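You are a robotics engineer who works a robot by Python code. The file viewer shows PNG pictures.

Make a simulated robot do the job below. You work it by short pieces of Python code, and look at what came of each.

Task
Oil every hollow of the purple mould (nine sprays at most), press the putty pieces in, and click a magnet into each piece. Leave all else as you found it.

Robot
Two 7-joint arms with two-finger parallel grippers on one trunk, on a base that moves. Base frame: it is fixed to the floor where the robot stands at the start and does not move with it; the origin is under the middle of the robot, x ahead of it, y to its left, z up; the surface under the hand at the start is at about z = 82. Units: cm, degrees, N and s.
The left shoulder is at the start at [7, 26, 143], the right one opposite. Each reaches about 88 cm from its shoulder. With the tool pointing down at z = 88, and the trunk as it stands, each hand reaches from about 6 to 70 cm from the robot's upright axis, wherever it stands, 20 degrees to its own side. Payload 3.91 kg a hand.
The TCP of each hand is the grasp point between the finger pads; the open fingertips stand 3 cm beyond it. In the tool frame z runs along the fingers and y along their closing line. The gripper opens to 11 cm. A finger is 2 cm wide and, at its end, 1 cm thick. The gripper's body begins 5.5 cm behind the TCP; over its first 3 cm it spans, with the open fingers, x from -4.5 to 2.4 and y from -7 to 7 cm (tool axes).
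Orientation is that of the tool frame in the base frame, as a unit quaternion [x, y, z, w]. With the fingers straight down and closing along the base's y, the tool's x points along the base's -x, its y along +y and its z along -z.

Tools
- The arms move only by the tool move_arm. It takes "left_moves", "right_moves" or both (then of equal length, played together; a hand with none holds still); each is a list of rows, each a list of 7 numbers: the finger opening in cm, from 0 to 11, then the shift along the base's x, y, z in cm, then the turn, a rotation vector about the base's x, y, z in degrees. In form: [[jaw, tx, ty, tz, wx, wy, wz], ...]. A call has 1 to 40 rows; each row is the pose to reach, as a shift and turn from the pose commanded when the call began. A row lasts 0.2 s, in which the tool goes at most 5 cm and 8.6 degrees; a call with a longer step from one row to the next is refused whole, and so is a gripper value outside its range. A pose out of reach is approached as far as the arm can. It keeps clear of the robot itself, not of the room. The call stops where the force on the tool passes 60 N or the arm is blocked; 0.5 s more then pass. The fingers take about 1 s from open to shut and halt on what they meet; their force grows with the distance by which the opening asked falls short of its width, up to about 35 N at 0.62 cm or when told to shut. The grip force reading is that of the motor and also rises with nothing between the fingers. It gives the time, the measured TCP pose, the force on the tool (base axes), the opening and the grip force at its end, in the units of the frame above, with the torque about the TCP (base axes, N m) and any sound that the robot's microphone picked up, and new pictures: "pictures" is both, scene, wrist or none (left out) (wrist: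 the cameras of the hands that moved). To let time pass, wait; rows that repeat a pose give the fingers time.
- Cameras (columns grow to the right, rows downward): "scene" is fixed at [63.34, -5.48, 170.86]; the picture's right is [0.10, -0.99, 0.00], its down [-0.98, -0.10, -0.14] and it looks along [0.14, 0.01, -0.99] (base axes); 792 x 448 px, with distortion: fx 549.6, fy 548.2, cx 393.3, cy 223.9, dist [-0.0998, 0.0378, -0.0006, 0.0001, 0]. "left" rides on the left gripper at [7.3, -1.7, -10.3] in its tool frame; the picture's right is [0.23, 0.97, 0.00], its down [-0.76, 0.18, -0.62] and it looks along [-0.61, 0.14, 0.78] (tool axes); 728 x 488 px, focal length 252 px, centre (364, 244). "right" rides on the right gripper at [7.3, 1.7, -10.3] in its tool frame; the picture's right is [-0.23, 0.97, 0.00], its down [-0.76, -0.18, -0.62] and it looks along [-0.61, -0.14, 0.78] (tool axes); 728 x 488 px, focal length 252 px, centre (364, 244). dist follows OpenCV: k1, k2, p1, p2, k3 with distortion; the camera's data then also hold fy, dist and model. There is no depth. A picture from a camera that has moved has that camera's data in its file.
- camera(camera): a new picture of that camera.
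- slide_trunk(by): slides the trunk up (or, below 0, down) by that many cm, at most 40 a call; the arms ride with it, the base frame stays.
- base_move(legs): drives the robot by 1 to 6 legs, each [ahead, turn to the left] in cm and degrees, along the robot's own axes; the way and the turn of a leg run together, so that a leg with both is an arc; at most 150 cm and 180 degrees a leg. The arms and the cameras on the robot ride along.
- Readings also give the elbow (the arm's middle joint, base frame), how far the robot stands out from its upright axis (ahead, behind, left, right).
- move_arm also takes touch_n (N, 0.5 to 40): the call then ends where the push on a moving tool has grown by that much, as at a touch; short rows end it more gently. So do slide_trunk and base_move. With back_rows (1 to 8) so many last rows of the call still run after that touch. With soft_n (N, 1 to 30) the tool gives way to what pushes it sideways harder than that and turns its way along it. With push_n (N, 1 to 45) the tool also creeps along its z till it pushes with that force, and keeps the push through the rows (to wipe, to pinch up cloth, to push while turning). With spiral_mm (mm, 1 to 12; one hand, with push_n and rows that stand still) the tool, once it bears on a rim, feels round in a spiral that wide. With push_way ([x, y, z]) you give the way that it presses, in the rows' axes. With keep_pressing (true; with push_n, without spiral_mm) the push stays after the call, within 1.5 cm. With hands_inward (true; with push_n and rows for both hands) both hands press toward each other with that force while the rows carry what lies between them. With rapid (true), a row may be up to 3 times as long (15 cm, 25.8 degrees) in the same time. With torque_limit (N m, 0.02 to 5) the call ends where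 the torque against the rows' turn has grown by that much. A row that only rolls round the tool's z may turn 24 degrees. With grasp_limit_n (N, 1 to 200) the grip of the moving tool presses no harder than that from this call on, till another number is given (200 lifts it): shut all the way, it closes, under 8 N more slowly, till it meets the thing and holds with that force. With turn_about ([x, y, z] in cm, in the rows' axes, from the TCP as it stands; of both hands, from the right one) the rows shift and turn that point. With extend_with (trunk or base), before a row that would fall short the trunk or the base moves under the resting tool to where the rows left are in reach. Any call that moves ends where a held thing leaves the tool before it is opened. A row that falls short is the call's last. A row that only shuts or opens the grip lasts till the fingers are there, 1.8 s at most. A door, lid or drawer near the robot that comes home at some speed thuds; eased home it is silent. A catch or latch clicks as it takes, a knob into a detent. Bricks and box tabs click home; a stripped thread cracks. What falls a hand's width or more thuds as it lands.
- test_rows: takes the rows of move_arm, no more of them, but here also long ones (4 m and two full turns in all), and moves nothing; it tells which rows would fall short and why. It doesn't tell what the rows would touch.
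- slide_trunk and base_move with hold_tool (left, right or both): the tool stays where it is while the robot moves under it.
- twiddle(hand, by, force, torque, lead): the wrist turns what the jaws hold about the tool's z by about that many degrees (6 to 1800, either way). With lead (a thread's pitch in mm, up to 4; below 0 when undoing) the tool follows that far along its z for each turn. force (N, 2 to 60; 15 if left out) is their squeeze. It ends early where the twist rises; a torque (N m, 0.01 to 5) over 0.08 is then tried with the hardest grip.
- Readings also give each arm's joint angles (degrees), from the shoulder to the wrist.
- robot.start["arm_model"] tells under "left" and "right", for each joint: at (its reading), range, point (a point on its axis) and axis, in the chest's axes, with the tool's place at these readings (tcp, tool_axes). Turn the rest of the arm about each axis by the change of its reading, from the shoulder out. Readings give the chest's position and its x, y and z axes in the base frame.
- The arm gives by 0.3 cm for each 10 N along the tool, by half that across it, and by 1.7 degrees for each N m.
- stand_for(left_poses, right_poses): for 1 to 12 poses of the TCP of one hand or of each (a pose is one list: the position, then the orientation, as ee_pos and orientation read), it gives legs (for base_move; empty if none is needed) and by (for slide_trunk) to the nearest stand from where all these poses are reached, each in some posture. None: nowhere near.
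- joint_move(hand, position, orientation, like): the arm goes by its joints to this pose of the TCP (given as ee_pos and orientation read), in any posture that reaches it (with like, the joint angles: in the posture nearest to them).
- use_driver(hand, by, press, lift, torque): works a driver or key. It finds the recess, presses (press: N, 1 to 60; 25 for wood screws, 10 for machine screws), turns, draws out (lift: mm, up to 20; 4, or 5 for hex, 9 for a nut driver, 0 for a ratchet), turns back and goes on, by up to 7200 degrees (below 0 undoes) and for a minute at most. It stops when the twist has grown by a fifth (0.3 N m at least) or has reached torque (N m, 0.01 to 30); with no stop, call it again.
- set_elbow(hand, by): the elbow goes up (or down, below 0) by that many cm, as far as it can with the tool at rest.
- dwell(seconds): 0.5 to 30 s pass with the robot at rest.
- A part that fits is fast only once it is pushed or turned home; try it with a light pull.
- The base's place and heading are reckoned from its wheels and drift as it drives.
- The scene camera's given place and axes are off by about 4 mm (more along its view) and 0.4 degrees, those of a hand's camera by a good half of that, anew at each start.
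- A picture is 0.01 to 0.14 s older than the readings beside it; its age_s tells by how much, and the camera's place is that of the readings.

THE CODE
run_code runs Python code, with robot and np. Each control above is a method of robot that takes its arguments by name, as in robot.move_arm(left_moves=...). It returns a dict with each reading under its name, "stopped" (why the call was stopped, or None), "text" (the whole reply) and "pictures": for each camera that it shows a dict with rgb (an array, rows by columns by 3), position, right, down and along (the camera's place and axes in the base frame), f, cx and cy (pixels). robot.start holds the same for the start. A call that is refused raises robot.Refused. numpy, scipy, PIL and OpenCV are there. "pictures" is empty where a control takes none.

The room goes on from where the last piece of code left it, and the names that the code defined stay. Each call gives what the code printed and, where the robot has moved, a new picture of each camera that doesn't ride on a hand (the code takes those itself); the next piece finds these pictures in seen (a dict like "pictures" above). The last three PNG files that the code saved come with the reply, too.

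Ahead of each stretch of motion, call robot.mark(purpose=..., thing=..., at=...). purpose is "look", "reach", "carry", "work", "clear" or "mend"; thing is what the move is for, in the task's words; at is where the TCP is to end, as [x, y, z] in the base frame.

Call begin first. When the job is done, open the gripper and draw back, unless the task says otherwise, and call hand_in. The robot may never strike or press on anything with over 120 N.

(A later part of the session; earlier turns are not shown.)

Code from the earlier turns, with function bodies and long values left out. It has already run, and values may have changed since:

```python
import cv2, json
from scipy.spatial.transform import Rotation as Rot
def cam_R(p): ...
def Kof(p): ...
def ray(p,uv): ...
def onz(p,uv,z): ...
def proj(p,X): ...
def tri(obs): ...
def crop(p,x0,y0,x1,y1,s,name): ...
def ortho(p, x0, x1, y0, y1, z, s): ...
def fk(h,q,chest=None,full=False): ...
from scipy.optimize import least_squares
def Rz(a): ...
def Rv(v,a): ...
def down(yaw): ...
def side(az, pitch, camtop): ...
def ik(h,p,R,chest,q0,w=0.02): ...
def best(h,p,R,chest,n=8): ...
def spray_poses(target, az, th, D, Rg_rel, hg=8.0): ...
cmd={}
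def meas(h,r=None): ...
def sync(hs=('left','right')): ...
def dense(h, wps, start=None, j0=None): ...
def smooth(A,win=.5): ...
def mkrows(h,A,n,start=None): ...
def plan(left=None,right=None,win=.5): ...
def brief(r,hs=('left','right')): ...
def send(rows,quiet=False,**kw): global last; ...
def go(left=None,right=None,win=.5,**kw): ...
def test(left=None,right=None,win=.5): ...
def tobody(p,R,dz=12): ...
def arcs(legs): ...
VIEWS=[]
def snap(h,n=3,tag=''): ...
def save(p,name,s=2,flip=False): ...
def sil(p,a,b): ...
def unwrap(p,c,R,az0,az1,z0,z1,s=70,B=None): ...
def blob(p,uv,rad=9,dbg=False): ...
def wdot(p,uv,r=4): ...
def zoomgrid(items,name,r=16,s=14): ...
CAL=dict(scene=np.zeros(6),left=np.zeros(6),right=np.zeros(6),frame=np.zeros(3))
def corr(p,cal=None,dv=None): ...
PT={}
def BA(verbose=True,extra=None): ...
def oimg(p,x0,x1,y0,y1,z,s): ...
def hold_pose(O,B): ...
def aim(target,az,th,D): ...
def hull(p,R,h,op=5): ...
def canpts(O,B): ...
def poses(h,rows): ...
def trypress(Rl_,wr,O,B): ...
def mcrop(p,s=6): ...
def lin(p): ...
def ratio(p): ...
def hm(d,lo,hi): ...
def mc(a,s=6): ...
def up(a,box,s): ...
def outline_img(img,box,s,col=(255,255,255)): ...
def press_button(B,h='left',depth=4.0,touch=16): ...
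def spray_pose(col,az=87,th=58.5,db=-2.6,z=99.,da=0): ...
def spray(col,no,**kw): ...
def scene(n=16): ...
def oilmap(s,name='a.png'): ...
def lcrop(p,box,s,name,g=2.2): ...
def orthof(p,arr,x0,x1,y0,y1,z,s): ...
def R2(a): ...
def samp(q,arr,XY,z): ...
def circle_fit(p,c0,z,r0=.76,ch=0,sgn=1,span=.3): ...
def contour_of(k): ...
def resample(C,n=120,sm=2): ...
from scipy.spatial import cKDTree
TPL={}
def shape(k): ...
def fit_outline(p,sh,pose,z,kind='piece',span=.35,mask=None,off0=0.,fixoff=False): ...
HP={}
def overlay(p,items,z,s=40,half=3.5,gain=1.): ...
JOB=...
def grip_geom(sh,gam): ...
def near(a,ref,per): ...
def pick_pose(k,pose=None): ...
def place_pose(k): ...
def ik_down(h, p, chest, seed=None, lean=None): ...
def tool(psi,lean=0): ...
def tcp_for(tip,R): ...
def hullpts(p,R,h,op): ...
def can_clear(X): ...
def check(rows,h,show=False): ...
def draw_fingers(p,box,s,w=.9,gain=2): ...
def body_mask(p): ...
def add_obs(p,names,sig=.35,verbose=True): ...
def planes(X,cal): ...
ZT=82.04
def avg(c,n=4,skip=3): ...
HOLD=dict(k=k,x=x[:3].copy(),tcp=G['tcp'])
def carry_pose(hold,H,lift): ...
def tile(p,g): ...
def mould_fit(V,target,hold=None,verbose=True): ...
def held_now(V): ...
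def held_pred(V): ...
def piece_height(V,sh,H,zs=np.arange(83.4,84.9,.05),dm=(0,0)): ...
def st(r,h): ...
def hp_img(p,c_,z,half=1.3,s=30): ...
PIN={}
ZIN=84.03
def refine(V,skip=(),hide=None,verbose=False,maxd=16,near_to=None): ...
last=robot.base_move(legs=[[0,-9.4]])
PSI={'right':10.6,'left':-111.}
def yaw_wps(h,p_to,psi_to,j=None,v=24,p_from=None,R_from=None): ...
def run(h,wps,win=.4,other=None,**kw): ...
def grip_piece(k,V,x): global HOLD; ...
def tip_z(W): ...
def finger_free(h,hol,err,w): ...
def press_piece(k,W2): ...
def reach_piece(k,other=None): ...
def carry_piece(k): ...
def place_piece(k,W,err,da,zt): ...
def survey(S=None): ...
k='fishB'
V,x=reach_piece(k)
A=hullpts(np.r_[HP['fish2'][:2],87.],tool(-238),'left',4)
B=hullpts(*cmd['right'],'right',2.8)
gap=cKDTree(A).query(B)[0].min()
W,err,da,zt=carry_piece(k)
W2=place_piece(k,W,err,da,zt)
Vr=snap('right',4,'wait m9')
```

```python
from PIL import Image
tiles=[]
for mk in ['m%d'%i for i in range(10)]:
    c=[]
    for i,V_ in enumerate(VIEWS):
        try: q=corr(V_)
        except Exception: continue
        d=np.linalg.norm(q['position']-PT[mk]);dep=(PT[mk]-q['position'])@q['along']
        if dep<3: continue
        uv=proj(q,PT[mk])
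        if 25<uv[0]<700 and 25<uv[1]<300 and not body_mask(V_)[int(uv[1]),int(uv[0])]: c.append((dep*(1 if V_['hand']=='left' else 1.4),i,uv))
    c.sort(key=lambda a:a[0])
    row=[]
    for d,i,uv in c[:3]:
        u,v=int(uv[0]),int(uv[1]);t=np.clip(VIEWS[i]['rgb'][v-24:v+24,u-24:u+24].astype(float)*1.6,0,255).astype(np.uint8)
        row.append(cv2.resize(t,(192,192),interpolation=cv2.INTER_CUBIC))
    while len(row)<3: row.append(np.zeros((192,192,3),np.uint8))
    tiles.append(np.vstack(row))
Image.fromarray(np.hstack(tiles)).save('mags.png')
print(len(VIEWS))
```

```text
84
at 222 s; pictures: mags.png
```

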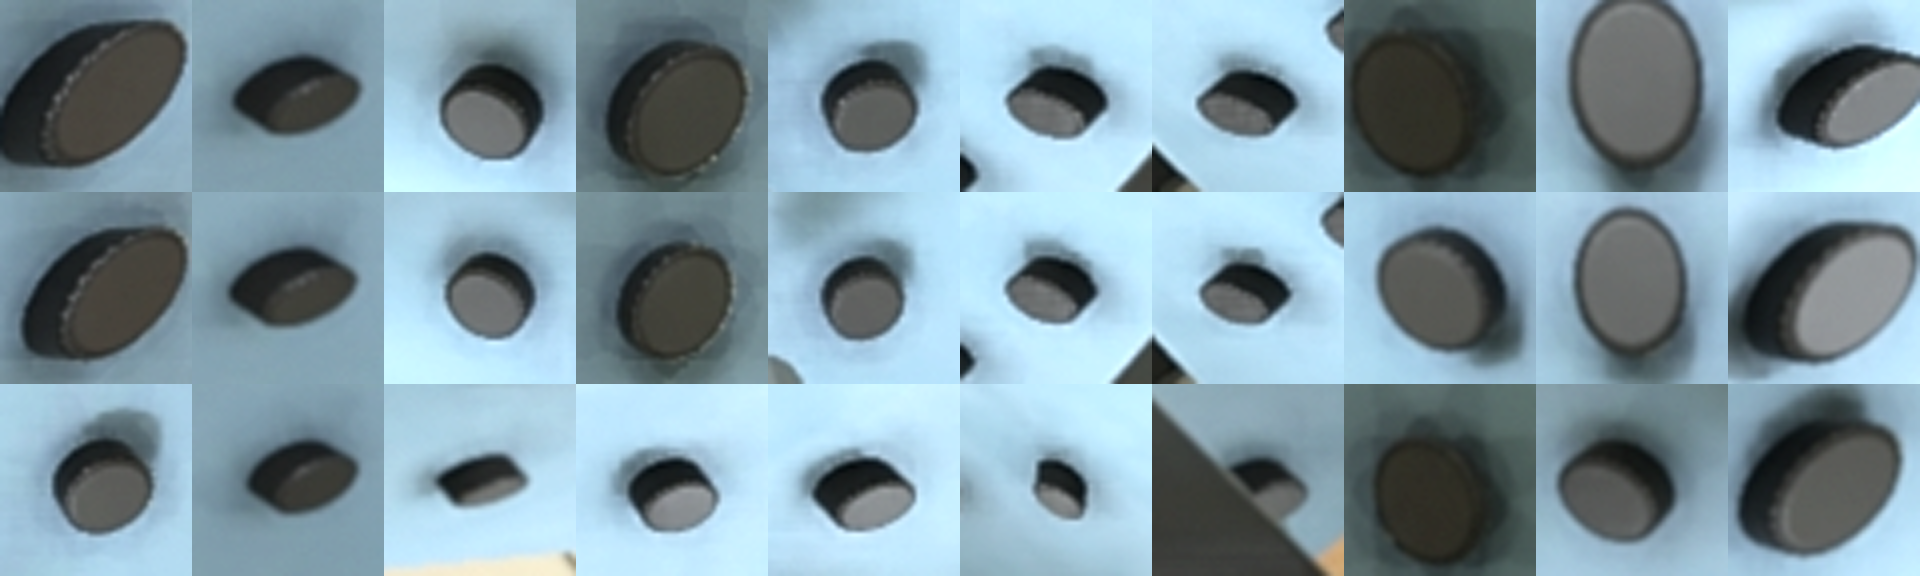

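```python
from scipy.ndimage import map_coordinates, gaussian_filter1d
ANG=np.arange(0,2*np.pi,np.pi/32);CIR=np.c_[np.cos(ANG),np.sin(ANG),0*ANG]
def mag_sil(q,c,zb,r,hg):
    """silhouette points of an upright disc (c: xy, zb: bottom) and their outward normals, in pixels"""
    v=np.r_[c[:2]-q['position'][:2],0];far=(CIR@v)>-r   # the far half shows the top rim, the near half the bottom rim
    P_=np.r_[c[:2],0]+CIR*r;P_[:,2]=np.where(far,zb+hg,zb)
    U=proj(q,P_);U2=proj(q,P_+np.c_[-CIR[:,1],CIR[:,0],0*ANG]*.01);t=U2-U;t/=np.linalg.norm(t,axis=1)[:,None]
    n=np.c_[t[:,1],-t[:,0]];n*=np.sign(((U-proj(q,np.r_[c[:2],zb+hg/2]))*n).sum(1))[:,None]
    return U,n,far
def fit_mag(p,c0,zb=None,r=.70,hg=.6,free=False,span=3.,mask=None,ch=2,sel=None):
    q=corr(p);zb=ZT if zb is None else zb;arr=np.log(p['rgb'][...,ch].astype(float)+12);x=np.r_[c0[:2],r,hg].astype(float)
    for it in range(4):
        U,n,far=mag_sil(q,x,zb,x[2],x[3]);ts=np.arange(-span,span+.01,.1);G=U[:,None]+n[:,None]*ts[None,:,None]
        v=map_coordinates(p['rgb'][...,ch].astype(float),[G[...,1],G[...,0]],order=3,mode='nearest');g=gaussian_filter1d(v,4,axis=1,order=1,mode='nearest')
        E=U+n*ts[g.argmax(1)][:,None];w=np.clip(g.max(1)/np.percentile(g.max(1),60),0,1)**2
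        if mask is not None: w=w*~mask[np.clip(U[:,1].round().astype(int),0,487),np.clip(U[:,0].round().astype(int),0,727)]
        if sel is not None: w=w*sel
        def res(y):
            xx=np.r_[y,x[2:]] if not free else y
            P_=np.r_[xx[:2],0]+CIR*xx[2];P_[:,2]=np.where(far,zb+xx[3],zb)
            return w*((proj(q,P_)-E)*n).sum(1)
        s=least_squares(res,x if free else x[:2],loss='cauchy',f_scale=.3);x[:len(s.x)]=s.x;span=max(span*.65,1.5)
    return x,np.sqrt((s.fun**2).sum()/max((w**2).sum(),1e-6))
out=[]
for mk in ['m%d'%i for i in range(10)]:
    for i,V_ in enumerate(VIEWS):
        q=corr(V_);dep=(PT[mk]-q['position'])@q['along']
        if dep<3 or dep>17: continue
        uv=proj(q,PT[mk])
        if 35<uv[0]<690 and 35<uv[1]<300 and not cv2.dilate(body_mask(V_).astype(np.uint8),np.ones((25,25)))[int(uv[1]),int(uv[0])]:
            x_,e=fit_mag(V_,PT[mk],free=True,span=6)
            obl=np.degrees(np.arctan2(np.linalg.norm(q['position'][:2]-PT[mk][:2]),q['position'][2]-PT[mk][2]))
            if e<.35: out.append((x_[2],x_[3],obl,V_['hand']=='left'));print(mk,i,V_['hand'],'dep %.1f obl %d'%(dep,obl),(x_[:2]-PT[mk][:2]).round(2),x_[2:].round(3),round(e,2))
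out=np.array(out);print(np.median(out[out[:,2]>25],0))
```

```text
m0 26 right dep 16.9 obl 44 [-0.02 -0.04] [0.661 0.646] 0.15
m0 28 right dep 15.6 obl 50 [-0.02  0.01] [0.663 0.664] 0.1
m0 29 right dep 15.6 obl 50 [-0.02  0.01] [0.664 0.663] 0.11
m0 72 left dep 16.1 obl 35 [ 0.  -0.1] [0.686 0.623] 0.08
m0 77 left dep 13.3 obl 40 [ 0.05 -0.01] [0.677 0.653] 0.12
m0 78 left dep 12.1 obl 43 [-0.14 -0.09] [0.678 0.648] 0.13
m2 76 left dep 15.8 obl 36 [-0.24 -0.04] [0.676 0.648] 0.1
m3 79 left dep 14.3 obl 22 [-0.   -0.13] [0.69  0.567] 0.12
m3 80 left dep 12.2 obl 26 [ 0.03 -0.1 ] [0.686 0.591] 0.16
m4 58 right dep 16.1 obl 41 [-0.2   0.21] [0.679 0.637] 0.1
m4 80 left dep 16.2 obl 35 [ 0.03 -0.13] [0.69  0.596] 0.08
m7 55 right dep 13.1 obl 14 [-0.06 -0.15] [0.634 1.642] 0.29
m7 56 right dep 11.6 obl 15 [-0.    0.01] [0.639 1.575] 0.31
m7 67 right dep 15.0 obl 25 [ 0.07 -0.01] [0.685 0.575] 0.08
m7 68 right dep 13.1 obl 28 [ 0.   -0.02] [0.685 0.602] 0.07
m7 83 right dep 16.1 obl 40 [-0.24  0.12] [0.671 0.64 ] 0.09
m8 55 right dep 16.4 obl 33 [-0.25  0.03] [0.675 0.624] 0.07
m8 56 right dep 14.9 obl 37 [-0.28  0.19] [0.678 0.629] 0.09
m9 49 right dep 13.6 obl 34 [-0.02  0.05] [0.682 0.651] 0.08
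m9 50 right dep 12.0 obl 38 [-0.01  0.04] [0.68  0.643] 0.09
m9 55 right dep 13.6 obl 32 [-0.16  0.01] [0.679 0.612] 0.07
m9 56 right dep 12.2 obl 37 [-0.08  0.09] [0.681 0.635] 0.07
m9 81 left dep 15.8 obl 49 [-0.2  -0.23] [0.681 0.673] 0.14
[ 0.67942539  0.6382387  37.47064398  0.        ]
at 222 s; pictures: none, as the robot has not moved
```

```python
V_=W2;q=corr(V_);tiles=[]
for hol in ['shell1','conch2','heart1','heart2','fish2','conch1']:
    c_=circle_fit(V_,PIN.get(hol,HP[hol]),ZIN)[0];uv=proj(q,np.r_[c_,ZIN]);
    if not(0<uv[0]<728 and 20<uv[1]<300): continue
    M=np.array([[8,0,-8*uv[0]+200],[0,8,-8*uv[1]+200]]);t=cv2.warpAffine(np.clip(V_['rgb'].astype(float)*1.7,0,255).astype(np.uint8),M,(400,400),flags=cv2.INTER_CUBIC);t2=t.copy()
    for dz,col in((0,(0,255,0)),(.3,(255,0,0)),(.6,(0,0,255))):
        for u in proj(q,np.r_[c_,ZIN-dz]+CIR*.74): cv2.circle(t2,tuple(np.round((u-uv)*8+200).astype(int).tolist()),1,col,-1)
    tiles.append(np.vstack([t,t2]))
Image.fromarray(np.hstack(tiles)).save('pock.png')
```

```text
at 222 s; pictures: pock.png
```

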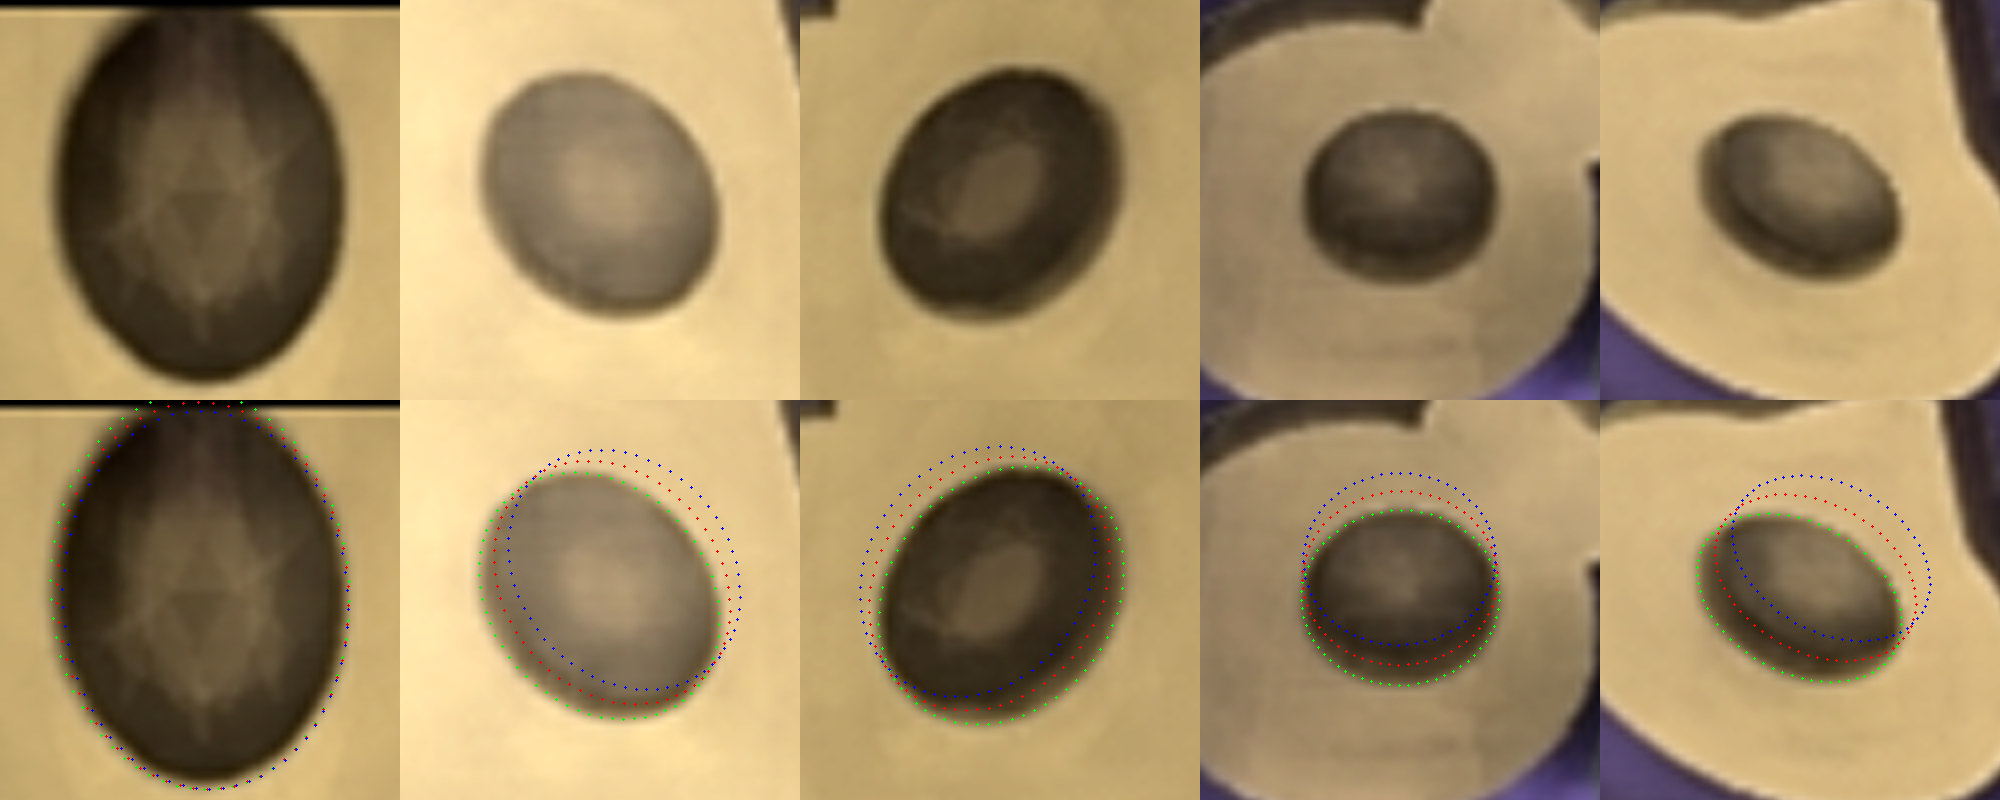

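```python
MR,MH=.685,.62
def fl(a): return [float(v) for v in a]
def reach_mag(h,mk,psi=None,other=None,ztr=88.7):
    psi=PSI[h] if psi is None else psi;g=PT[mk][:2];p0=cmd[h][0];hov=np.r_[g,ZT+1.9+3];wps=[];pf=p0
    if p0[2]<ztr-.3: pf=np.r_[p0[:2],ztr];wps.append(dict(p=pf,v=12))
    d=np.linalg.norm(g-pf[:2])
    wps+=yaw_wps(h,np.r_[g,ztr-.5],psi,j=2.8,p_from=pf)+[dict(p=hov,v=8)]
    robot.mark(purpose='reach',thing='magnet',at=fl(np.r_[g,ZT+3.33]))
    r=run(h,wps,other=other,grasp_limit_n=200);PSI[h]=psi
    return see_mag(h,mk)
def see_mag(h,mk):
    V=snap(h,4,'hover '+mk);zb=ZT+corr(V)['position'][2]-(tip_z(corr(V))+13.33)
    x,e=fit_mag(V,PT[mk],zb,MR,MH,span=7,mask=body_mask(V));x,e=fit_mag(V,x,zb,MR,MH,mask=body_mask(V))
    q=corr(V);P_,R_=meas(h)
    print(mk,'seen',(x[:2]-PT[mk][:2]).round(2),'rms',round(e,2),'tip z %.2f / cam %.2f / cmd %.2f'%(P_[2]-3,q['position'][2]-13.33,cmd[h][0][2]-3),'tilt',np.degrees(R_[:2,2]).round(2),'q',last[h+'_joint angles'])
    assert e<.4 and np.linalg.norm(x[:2]-PT[mk][:2])<.6
    return V,x
def crop(V,uv,s=7,n=420,gain=1.6,marks=()):
    M=np.array([[s,0,-s*uv[0]+n/2],[0,s,-s*uv[1]+n/2]],float);t=cv2.warpAffine(np.clip(V['rgb'].astype(float)*gain,0,255).astype(np.uint8),M,(n,n),flags=cv2.INTER_CUBIC)
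    for U,col in marks:
        for u in U: cv2.circle(t,tuple(np.round((u-uv)*s+n/2).astype(int).tolist()),1,col,-1)
    return t
h='left';mk='m3'
V,x=reach_mag(h,mk);S=survey();save(V,'hover.png')
```

```text
m3 seen [-0.12  0.01] rms 0.11 tip z 84.07 / cam 84.18 / cmd 83.94 tilt [ 0. -0.] q [82.9, 11.2, -126.3, 120.6, -59.6, -24.4, -30.0]
   scene fish1 [-0.05  0.06  0.51];   scene conch2 hidden;   scene shell1 [0.09 0.11 1.36];   scene shell2 [ 0.   -0.06 -1.08];   scene star2 [ 0.03 -0.04 -0.39];   scene star1 [ 0.05 -0.05 -0.16];   scene heart2 [ 0.01  0.12 -0.28];   scene heart1 [0.04 0.03 0.46];   scene conch1 [ 0.06 -0.03 -0.16];   scene fish2 [ 0.02 -0.03 -0.09];
at 225 s; pictures: scene, hover.png
```

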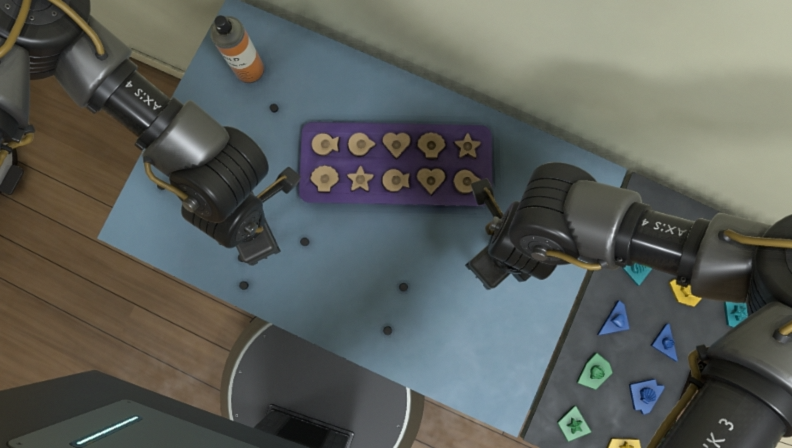

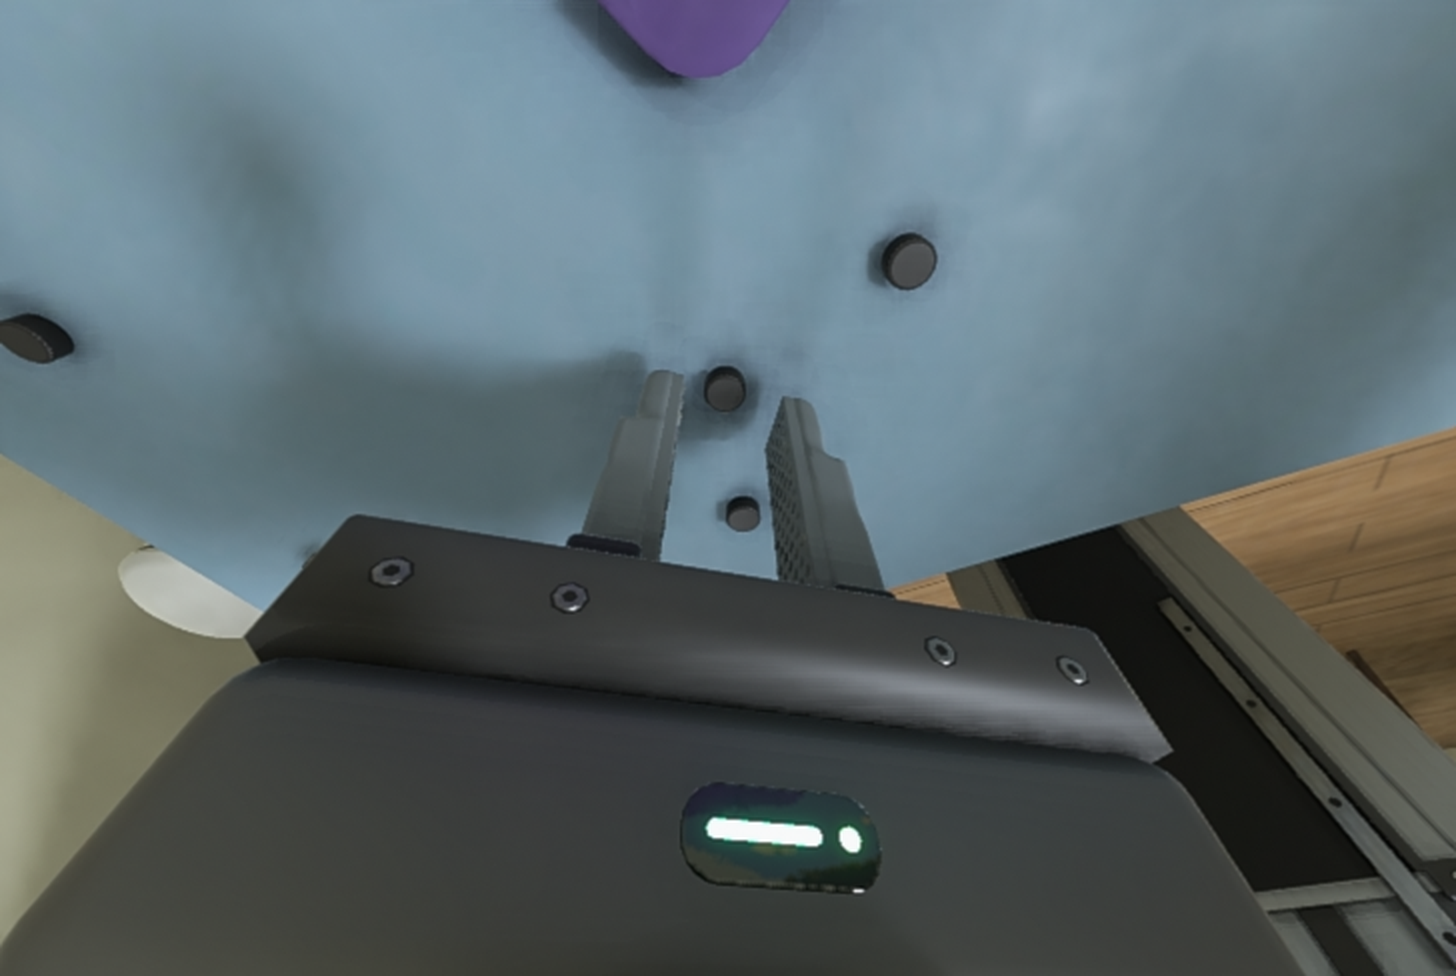

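```python
MOUNT={}
for hh in('left','right'):
    Ps=[];Rs=[]
    for V_ in VIEWS:
        if V_['hand']!=hh or V_.get('old'): continue
        q=corr(V_);P_,R_=V_['tcp'];Ps.append(R_.T@(q['position']-P_));Rs.append(R_.T@cam_R(q).T)
    Rm=Rot.from_matrix(np.array(Rs)).mean();MOUNT[hh]=(np.mean(Ps,0),Rm.as_matrix())
    print(hh,len(Ps),np.mean(Ps,0).round(3),np.std(Ps,0).round(3),np.degrees((Rm.inv()*Rot.from_matrix(np.array(Rs))).as_rotvec().std(0)).round(3))
def tcp_of(V):
    """the TCP pose as the (calibrated) camera of this picture has it"""
    q=corr(V);p,R=MOUNT[V['hand']];R_=cam_R(q).T@R.T;return q['position']-R_@p,R_
def fuse(V):
    """raw camera dict whose pose is the mean of the camera's data and the TCP reading"""
    hh=V['hand'];q=corr(V);p,R=MOUNT[hh];P_,R_=V['tcp']
    pos=.5*(q['position']+P_+R_@p);Rc=Rot.from_matrix(np.array([cam_R(q).T,R_@R])).mean().as_matrix().T
    Rr=Rot.from_rotvec(np.radians(CAL[hh][3:])).as_matrix().T@Rc;W=dict(V);W.update(right=Rr[0],down=Rr[1],along=Rr[2],position=pos-Rr.T@CAL[hh][:3]);return W
def see_mag(h,mk):
    V=fuse(snap(h,4,'hover '+mk));m=body_mask(V)
    x,e=fit_mag(V,PT[mk],ZT,MR,MH,span=7,mask=m);x,e=fit_mag(V,x,ZT,MR,MH,mask=m);P_,R_=tcp_of(V)
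    print(mk,'seen',(x[:2]-PT[mk][:2]).round(2),'rms',round(e,2),'tip z %.2f (cmd %.2f)'%(P_[2]-3,cmd[h][0][2]-3),'off',(x[:2]-(P_+3*R_[:,2])[:2]).round(2),'q',last[h+'_joint angles'])
    assert e<.4 and np.linalg.norm(x[:2]-PT[mk][:2])<.6
    return V,x
def grip_mag(h,mk,V,x,ztip=.32,force=16):
    global HOLD
    P_,R_=tcp_of(V);d=np.r_[x[:2],ZT+ztip]-(P_+3*R_[:,2])
    rows=[[j,*fl(d[:2]*a),float(d[2]*s),0,0,0] for j,a,s in((2.4,.7,.3),(2.1,1,.66),(2.0,1,.9),(2.0,1,1))]
    r=send({h+'_moves':rows},quiet=True);assert not r['stopped'];F=r[h+'_wrist_force'];assert abs(F[2])<4,F
    r=send({h+'_moves':[[0,0,0,0,0,0,0]]},grasp_limit_n=force,quiet=True)
    G=fuse(snap(h,6,'grip '+mk));P_,R_=tcp_of(G);m=body_mask(G)
    x2,e=fit_mag(G,x,ZT,MR,MH,span=4,mask=m);loc=R_.T@(np.r_[x2[:2],ZT]-P_)
    print('  gripped',r[h+'_opening'],'force',r[h+'_gripper_force'],'F',r[h+'_wrist_force'],'moved',(x2[:2]-x[:2]).round(2),'rms',round(e,2),'bottom centre in tool',loc.round(3))
    HOLD=dict(k=mk,G=G,loc=loc,w=r[h+'_opening'],uv=proj(corr(G),np.r_[x2[:2],ZT+MH/2]),x=x2)
    assert abs(r[h+'_opening']-1.33)<.15
    return G
V,x=see_mag(h,mk)
G=grip_mag(h,mk,V,x)
U,_,_=mag_sil(corr(G),HOLD['x'],ZT,MR,MH)
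Image.fromarray(np.hstack([crop(G,HOLD['uv'],9,600),crop(G,HOLD['uv'],9,600,marks=[(U,(255,0,0))])])).save('g.png')
```

```text
left 32 [  7.569  -1.622 -10.484] [0.095 0.094 0.094] [0.078 0.092 0.065]
right 53 [  7.014   1.612 -10.075] [0.097 0.097 0.087] [0.094 0.075 0.073]
m3 seen [-0.18  0.06] rms 0.13 tip z 84.05 (cmd 83.94) off [-0.08  0.1 ] q [82.9, 11.2, -126.3, 120.6, -59.6, -24.4, -30.0]
  gripped 1.3 force 16.1 F [0.8, 0.4, 0.4] moved [-0.01 -0.02] rms 0.26 bottom centre in tool [-0.117  0.096  3.405]
at 227 s; pictures: scene, g.png
```

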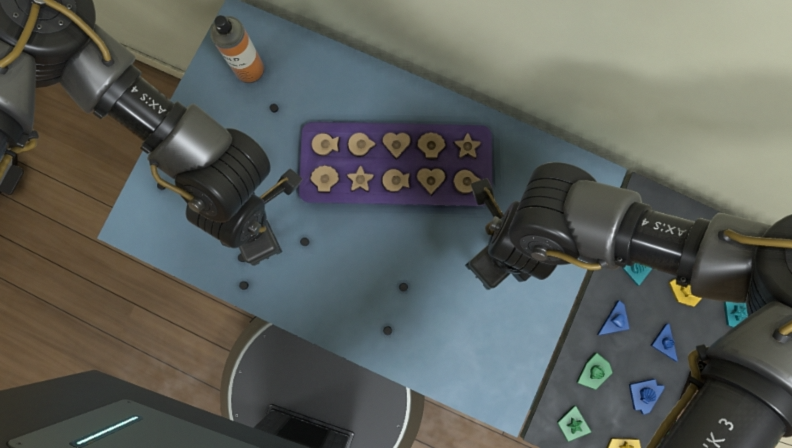

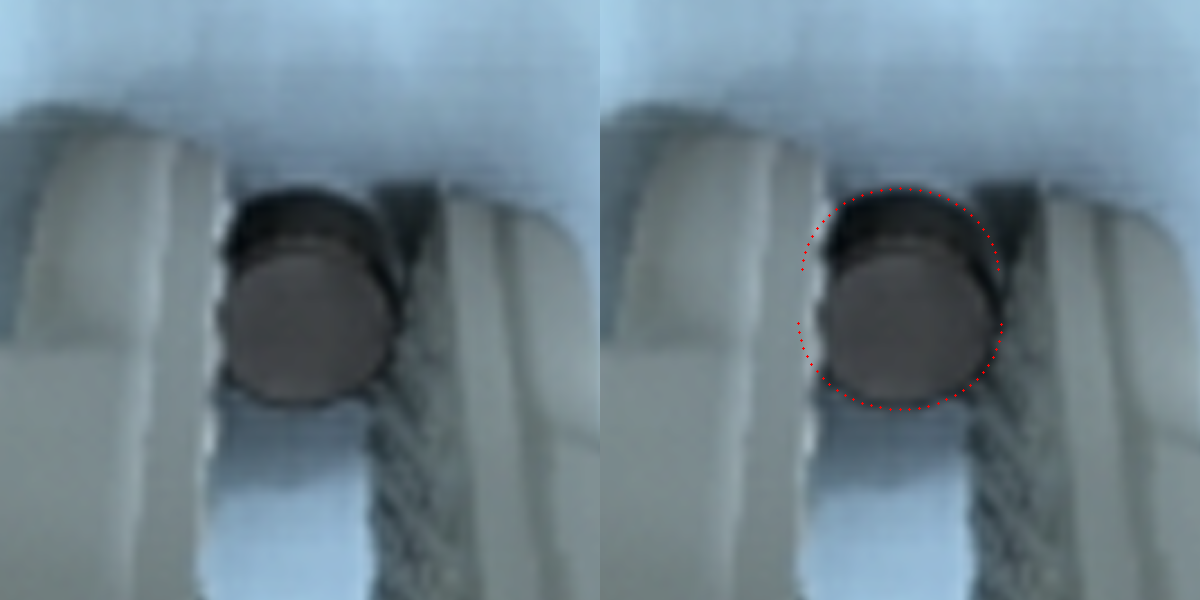

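```python
MAG={}
def held_mag(W):
    P_,R_=tcp_of(W);return P_+R_@HOLD['loc']
def aim(h,hol,tag=''):
    V=fuse(snap(h,6,'aim '+hol));b=held_mag(V);hide=np.r_[b+CIR*(MR+.12),b+CIR*(MR+.12)+[0,0,MH]]
    W=refine(V,hide=hide);b=held_mag(W);q=corr(W);hide=np.r_[b+CIR*(MR+.12),b+CIR*(MR+.12)+[0,0,MH]]
    m=body_mask(V).astype(np.uint8);cv2.fillConvexPoly(m,cv2.convexHull(proj(q,hide).round().astype(np.int32)),1);m=m>0
    x0=PIN.get(hol,HP[hol]);x,e,n=fit_outline(W,shape(hol),x0,ZIN,span=.3,mask=m)
    c_,nc=arc_fit(W,x0,m)
    xm,em=fit_mag(W,b,b[2],MR,MH,span=2.5,mask=body_mask(V),ch=0)
    print('  aim',hol,'feat',W.get('nfeat'),'shift',np.round(W.get('shift',0),2),'gap %.2f'%(b[2]-ZIN),'| map',(x0[:2]-b[:2]).round(2),'outline',(x[:2]-b[:2]).round(2),n,round(e,3),'arc',(c_-b[:2]).round(2),nc,'| slip',(xm[:2]-b[:2]).round(2),round(em,2))
    W['img']=np.hstack([crop(V,HOLD['uv'],7,600),crop(V,HOLD['uv'],7,600,marks=[(mag_sil(q,b,b[2],MR,MH)[0],(255,0,0)),(proj(q,np.r_[x0[:2],ZIN]+CIR*.745),(0,255,0)),(proj(q,np.c_[TPL[shape(hol)][0]@R2(x0[2]).T+x0[:2],np.full(len(TPL[shape(hol)][0]),ZIN)]),(0,255,0))])])
    return W,b,dict(map=x0[:2]-b[:2],outline=x[:2]-b[:2],arc=c_-b[:2],n=n,e=e,nc=nc,slip=xm[:2]-b[:2],gap=b[2]-ZIN)
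def arc_fit(p,c0,m,r0=.748,span=.22):
    q=corr(p);arr=p['rgb'][...,0].astype(float);c_=np.array(c0[:2],float);n=CIR[:,:2];nc=0
    for it in range(3):
        ts=np.arange(-span,span+.001,.01);ok=np.ones(len(n),bool)
        for rr in(r0-.1,r0,r0+.1):
            U=proj(q,np.r_[c_,ZIN]+CIR*rr).round().astype(int);ok&=~m[U[:,1],U[:,0]]
        nc=int(ok.sum())
        if nc<8: return np.array(c0[:2],float),0
        v=samp(q,arr,c_+n[:,None]*(r0+ts)[None,:,None],ZIN);g=gaussian_filter1d(np.nan_to_num(v),3,axis=1,order=1,mode='nearest')
        P_=(c_+n*(r0+ts[g.argmax(1)])[:,None])[ok]
        c_=least_squares(lambda x:np.r_[np.linalg.norm(P_-x,axis=1)-r0,(x-c0[:2])*.1],c_,loss='cauchy',f_scale=.03).x;span=.12
    return c_,nc
def carry_mag(h,hol,psi=None,other=None,gap=1.1):
    psi=PSI[h] if psi is None else psi;p0=cmd[h][0];P_,R_=tcp_of(HOLD['G']);off=P_-p0
    x0=PIN.get(hol,HP[hol]);p2=np.r_[x0[:2],ZIN+gap]-tool(psi)@HOLD['loc']-[0,0,off[2]]
    pf=p0+[0,0,3.6]
    robot.mark(purpose='carry',thing='magnet to the putty '+shape(hol),at=fl(p2-[0,0,gap+.3]))
    r=run(h,[dict(p=pf,v=12)]+yaw_wps(h,np.r_[p2[:2],pf[2]],psi,p_from=pf,v=22)+[dict(p=p2,v=4)],other=other);PSI[h]=psi
    print('  carried: open',r[h+'_opening'],'q',r[h+'_joint angles']);assert abs(r[h+'_opening']-HOLD['w'])<.12
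    return aim(h,hol)
hol='fish2'
W,b,A=carry_mag(h,hol);Image.fromarray(W['img']).save('a.png')
```

```text
carried: open 1.3 q [84.2, -12.4, -120.6, 70.8, -60.4, 3.9, -49.2]
  aim fish2 feat 5 shift [ 0.15 -0.04 -0.07] gap 0.98 | map [-0.19  0.09] outline [-0.16  0.09] 57 0.011 arc [-0.18  0.09] 18 | slip [-0.06 -0.03] 0.6
at 230 s; pictures: scene, a.png
```

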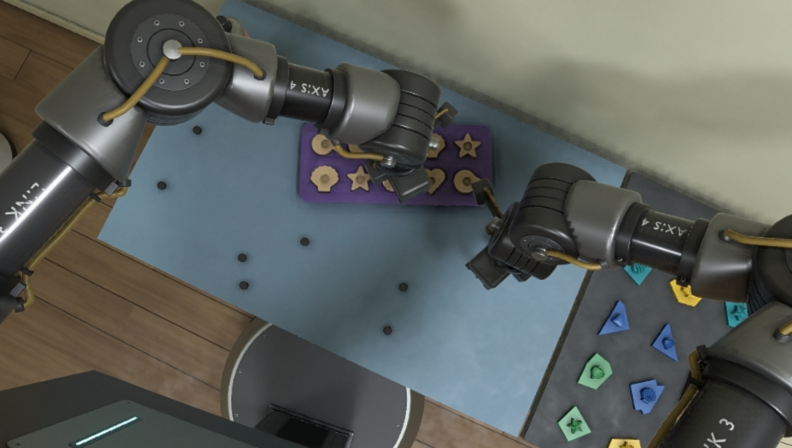

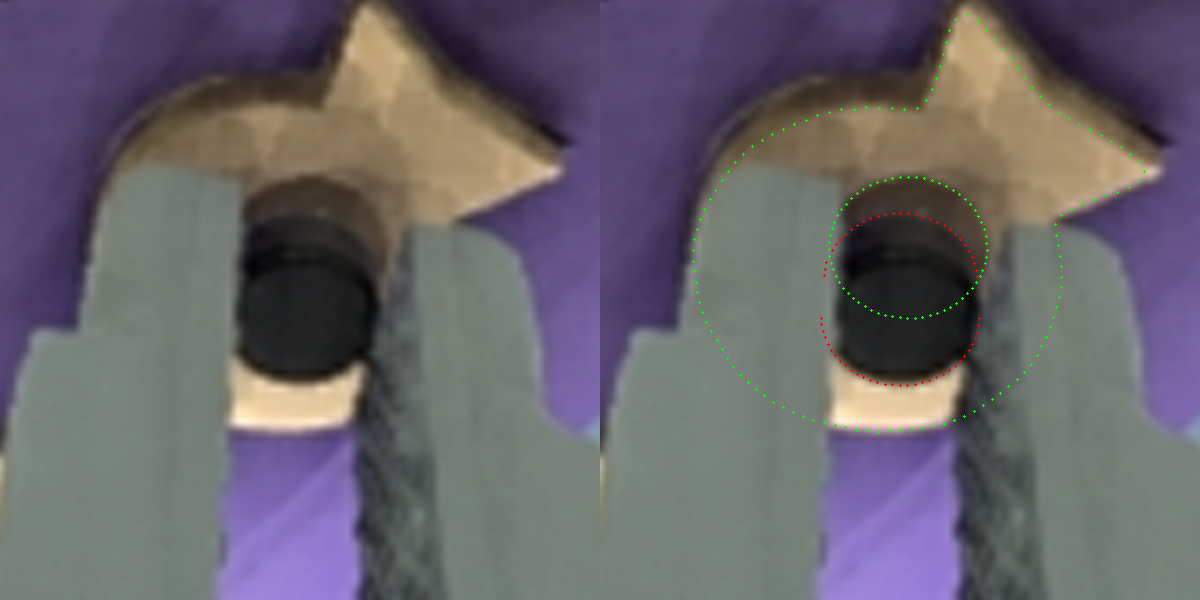

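```python
def est(A):
    L=[A['map']];w=[1.]
    if A['n']>35 and A['e']<.03 and np.linalg.norm(A['outline']-A['map'])<.2: L.append(A['outline']);w.append(1.)
    if A['nc']>=12 and np.linalg.norm(A['arc']-A['map'])<.2: L.append(A['arc']);w.append(1.5)
    return np.average(L,0,w)
e_=est(A);dz=A['gap']-.25
r=send({h+'_moves':[[0,*fl(e_*a),float(-dz*s),0,0,0] for a,s in((.7,.35),(1,.75),(1,1))]},quiet=True);st(r,h)
W,b,A=aim(h,hol);Image.fromarray(W['img']).save('a.png')
```

```text
tip z 84.62 xy [81.95, -5.21] F [-0.4, -1.2, -1.1] open 1.3 t 230.7  []
  aim fish2 feat 4 shift [ 0.19 -0.03 -0.02] gap 0.22 | map [-0.07 -0.1 ] outline [-0.04 -0.12] 52 0.013 arc [-0.07 -0.1 ] 0 | slip [-0. -0.] 0.14
at 231 s; pictures: scene, a.png
```

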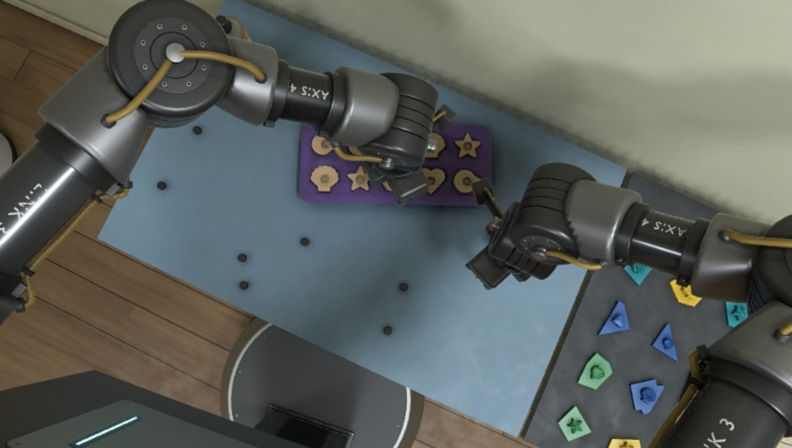

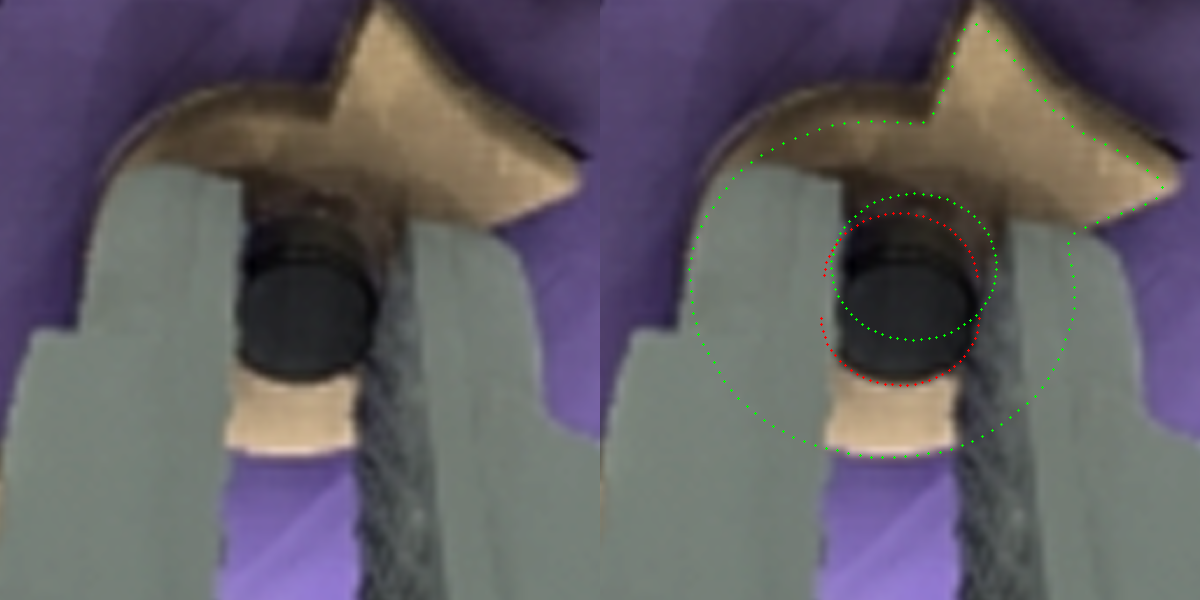

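```python
e_=est(A);g_=A['gap']
robot.mark(purpose='work',thing='magnet, click it into the putty fish',at=fl(cmd[h][0]-[0,0,.6]))
r=send({h+'_moves':[[0,*fl(e_),float(-d),0,0,0] for d in(.02,g_*.7,g_+.12,g_+.3)]},quiet=True);st(r,h);print(r['text'])
W,b,A=aim(h,hol);Image.fromarray(W['img']).save('a.png')
```

```text
tip z 84.02 xy [81.89, -5.33] F [0.3, -1.1, 1.5] open 1.3 t 231.8  []
time: 231.8
left_ee_pos: [81.89, -5.33, 87.02]
left_orientation: [0.875, -0.484, 0.0, 0.0]
left_wrist_force: [0.3, -1.1, 1.5]
left_moment: [0.02, 0.0, -0.02]
left_opening: 1.3
left_gripper_force: 15.7
left_joint angles: [82.7, -12.7, -121.5, 69.6, -59.6, 3.2, -49.8]
left_elbow: [80.56, 15.28, 125.42]
right_ee_pos: [70.71, -21.49, 89.32]
right_orientation: [0.918, 0.396, -0.003, 0.0]
right_wrist_force: [-0.1, -0.1, -0.1]
right_moment: [0.0, 0.03, -0.02]
right_opening: 2.81
right_gripper_force: 0.1
right_joint angles: [88.9, 28.9, -126.4, 115.2, -56.3, -15.5, -67.7]
right_elbow: [66.53, -40.3, 129.08]
left joints allow a turn about the tool's z of: [140.0, -240.0]
trunk travel left (down, up): [-82.5, 11.5]
robot x, y, heading: [35.61, 10.0, -13.1]
stands out: [57.6, 28.4, 32.8, 49.9]
chest position: [35.53, 9.93, 131.58]
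chest axes: [[0.9746, -0.2239, -0.0001], [0.2239, 0.9746, 0.0002], [0.0, -0.0002, 1.0]]
  aim fish2 feat 4 shift [ 0.12 -0.02 -0.02] gap -0.39 | map [ 0.04 -0.06] outline [ 0.08 -0.08] 52 0.014 arc [ 0.04 -0.06] 0 | slip [-0.01  0.02] 0.39
at 232 s; pictures: scene, a.png
```

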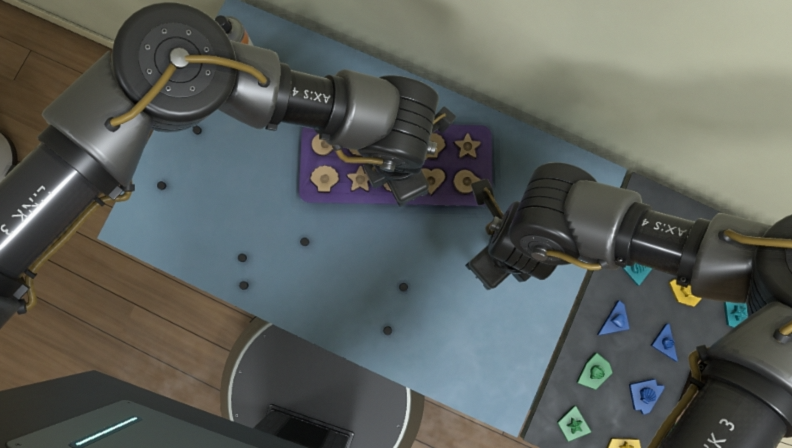

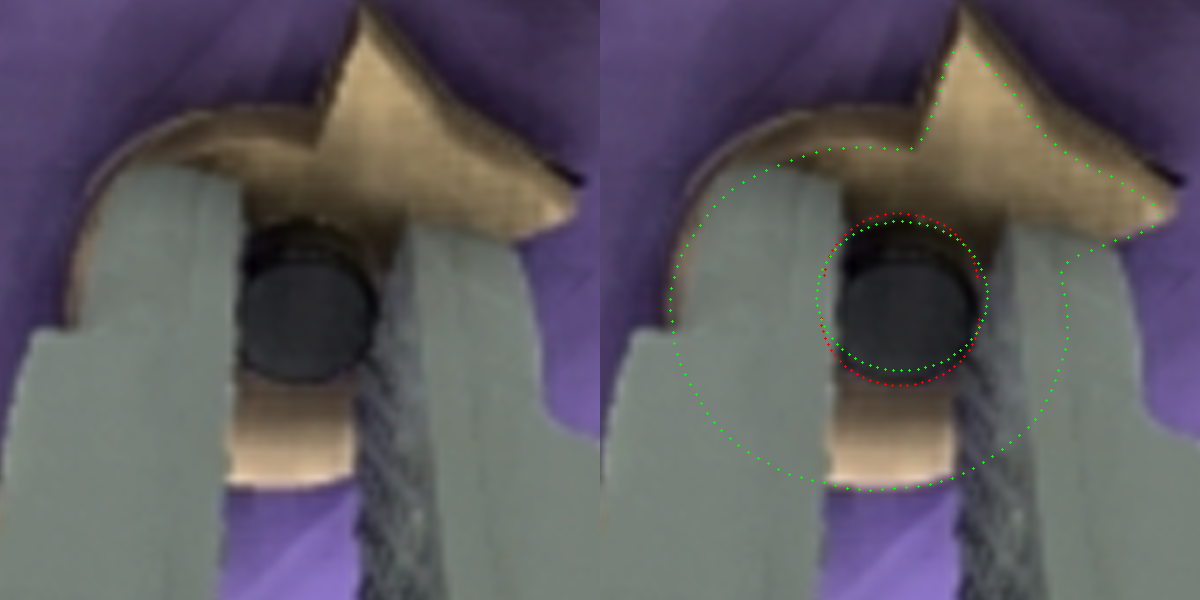

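```python
def heard(r): return [l for l in r['text'].split('\n') if 'heard' in l or 'sound' in l or 'click' in l]
r=send({h+'_moves':[[0,0,0,float(-d),0,0,0] for d in(.25,.5,.75,1.0)]},quiet=True);st(r,h);print(heard(r),r['stopped'])
W,b,A=aim(h,hol);Image.fromarray(W['img']).save('a.png')
```

```text
tip z 84.02 xy [81.89, -5.33] F [0.0, 2.1, 24.0] open 1.3 t 232.7  []
[] None
  aim fish2 feat 4 shift [ 0.12 -0.02 -0.02] gap -0.40 | map [ 0.03 -0.06] outline [ 0.08 -0.07] 53 0.015 arc [ 0.03 -0.06] 0 | slip [0.   0.03] 0.39
at 233 s; pictures: scene, a.png
```

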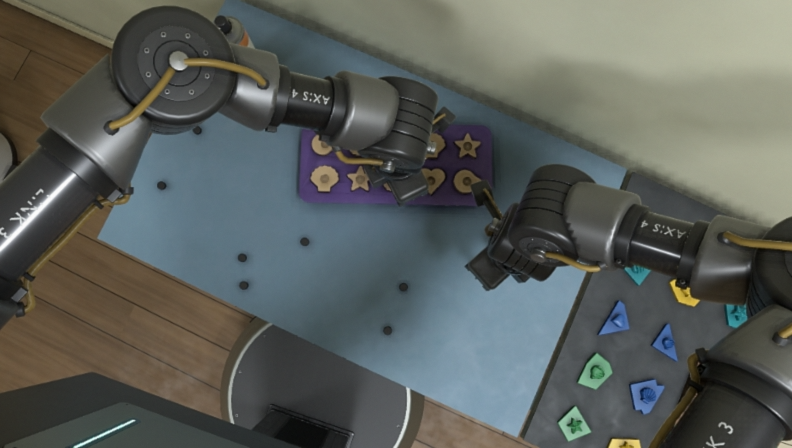

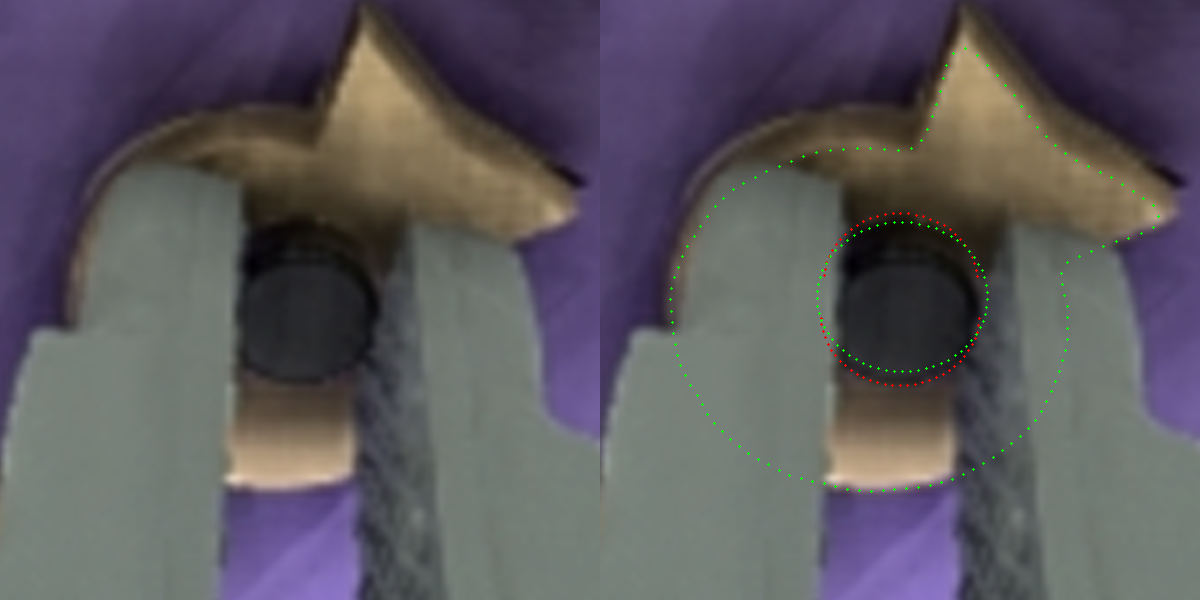

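```python
r=send({h+'_moves':[[0,0,0,.6,0,0,0],[0,0,0,1.0,0,0,0],[2.0,0,0,1.0,0,0,0],[2.0,0,0,1.5,0,0,0],[2.0,0,0,1.9,0,0,0]]},quiet=True,grasp_limit_n=200);st(r,h);print(heard(r),r['stopped'])
def mag_state(h,hol,tag=''):
    V=fuse(snap(h,6,'state '+hol));W=refine(V);q=corr(W);x0=PIN.get(hol,HP[hol]);m=body_mask(V)
    x,e,n=fit_outline(W,shape(hol),x0,ZIN,span=.3,mask=m)
    im=np.hstack([crop(V,proj(q,np.r_[x0[:2],ZIN]),9,600,2.),crop(V,proj(q,np.r_[x0[:2],ZIN]),9,600,2.,marks=[(proj(q,np.r_[x[:2],ZIN]+CIR*.745),(0,255,0)),(proj(q,np.r_[x[:2],ZIN+.3]+CIR*MR),(255,0,0))])])
    print('  piece',(x[:3]-x0).round(2),n,round(e,3))
    return W,x,im
W,x_,im=mag_state(h,hol);Image.fromarray(im).save('a.png')
```

```text
tip z 85.02 xy [82.02, -5.4] F [0.2, 0.0, 0.0] open 1.96 t 234.4  []
[] None
  piece [ 0.08 -0.03 -0.5 ] 62 0.009
at 234 s; pictures: scene, a.png
```

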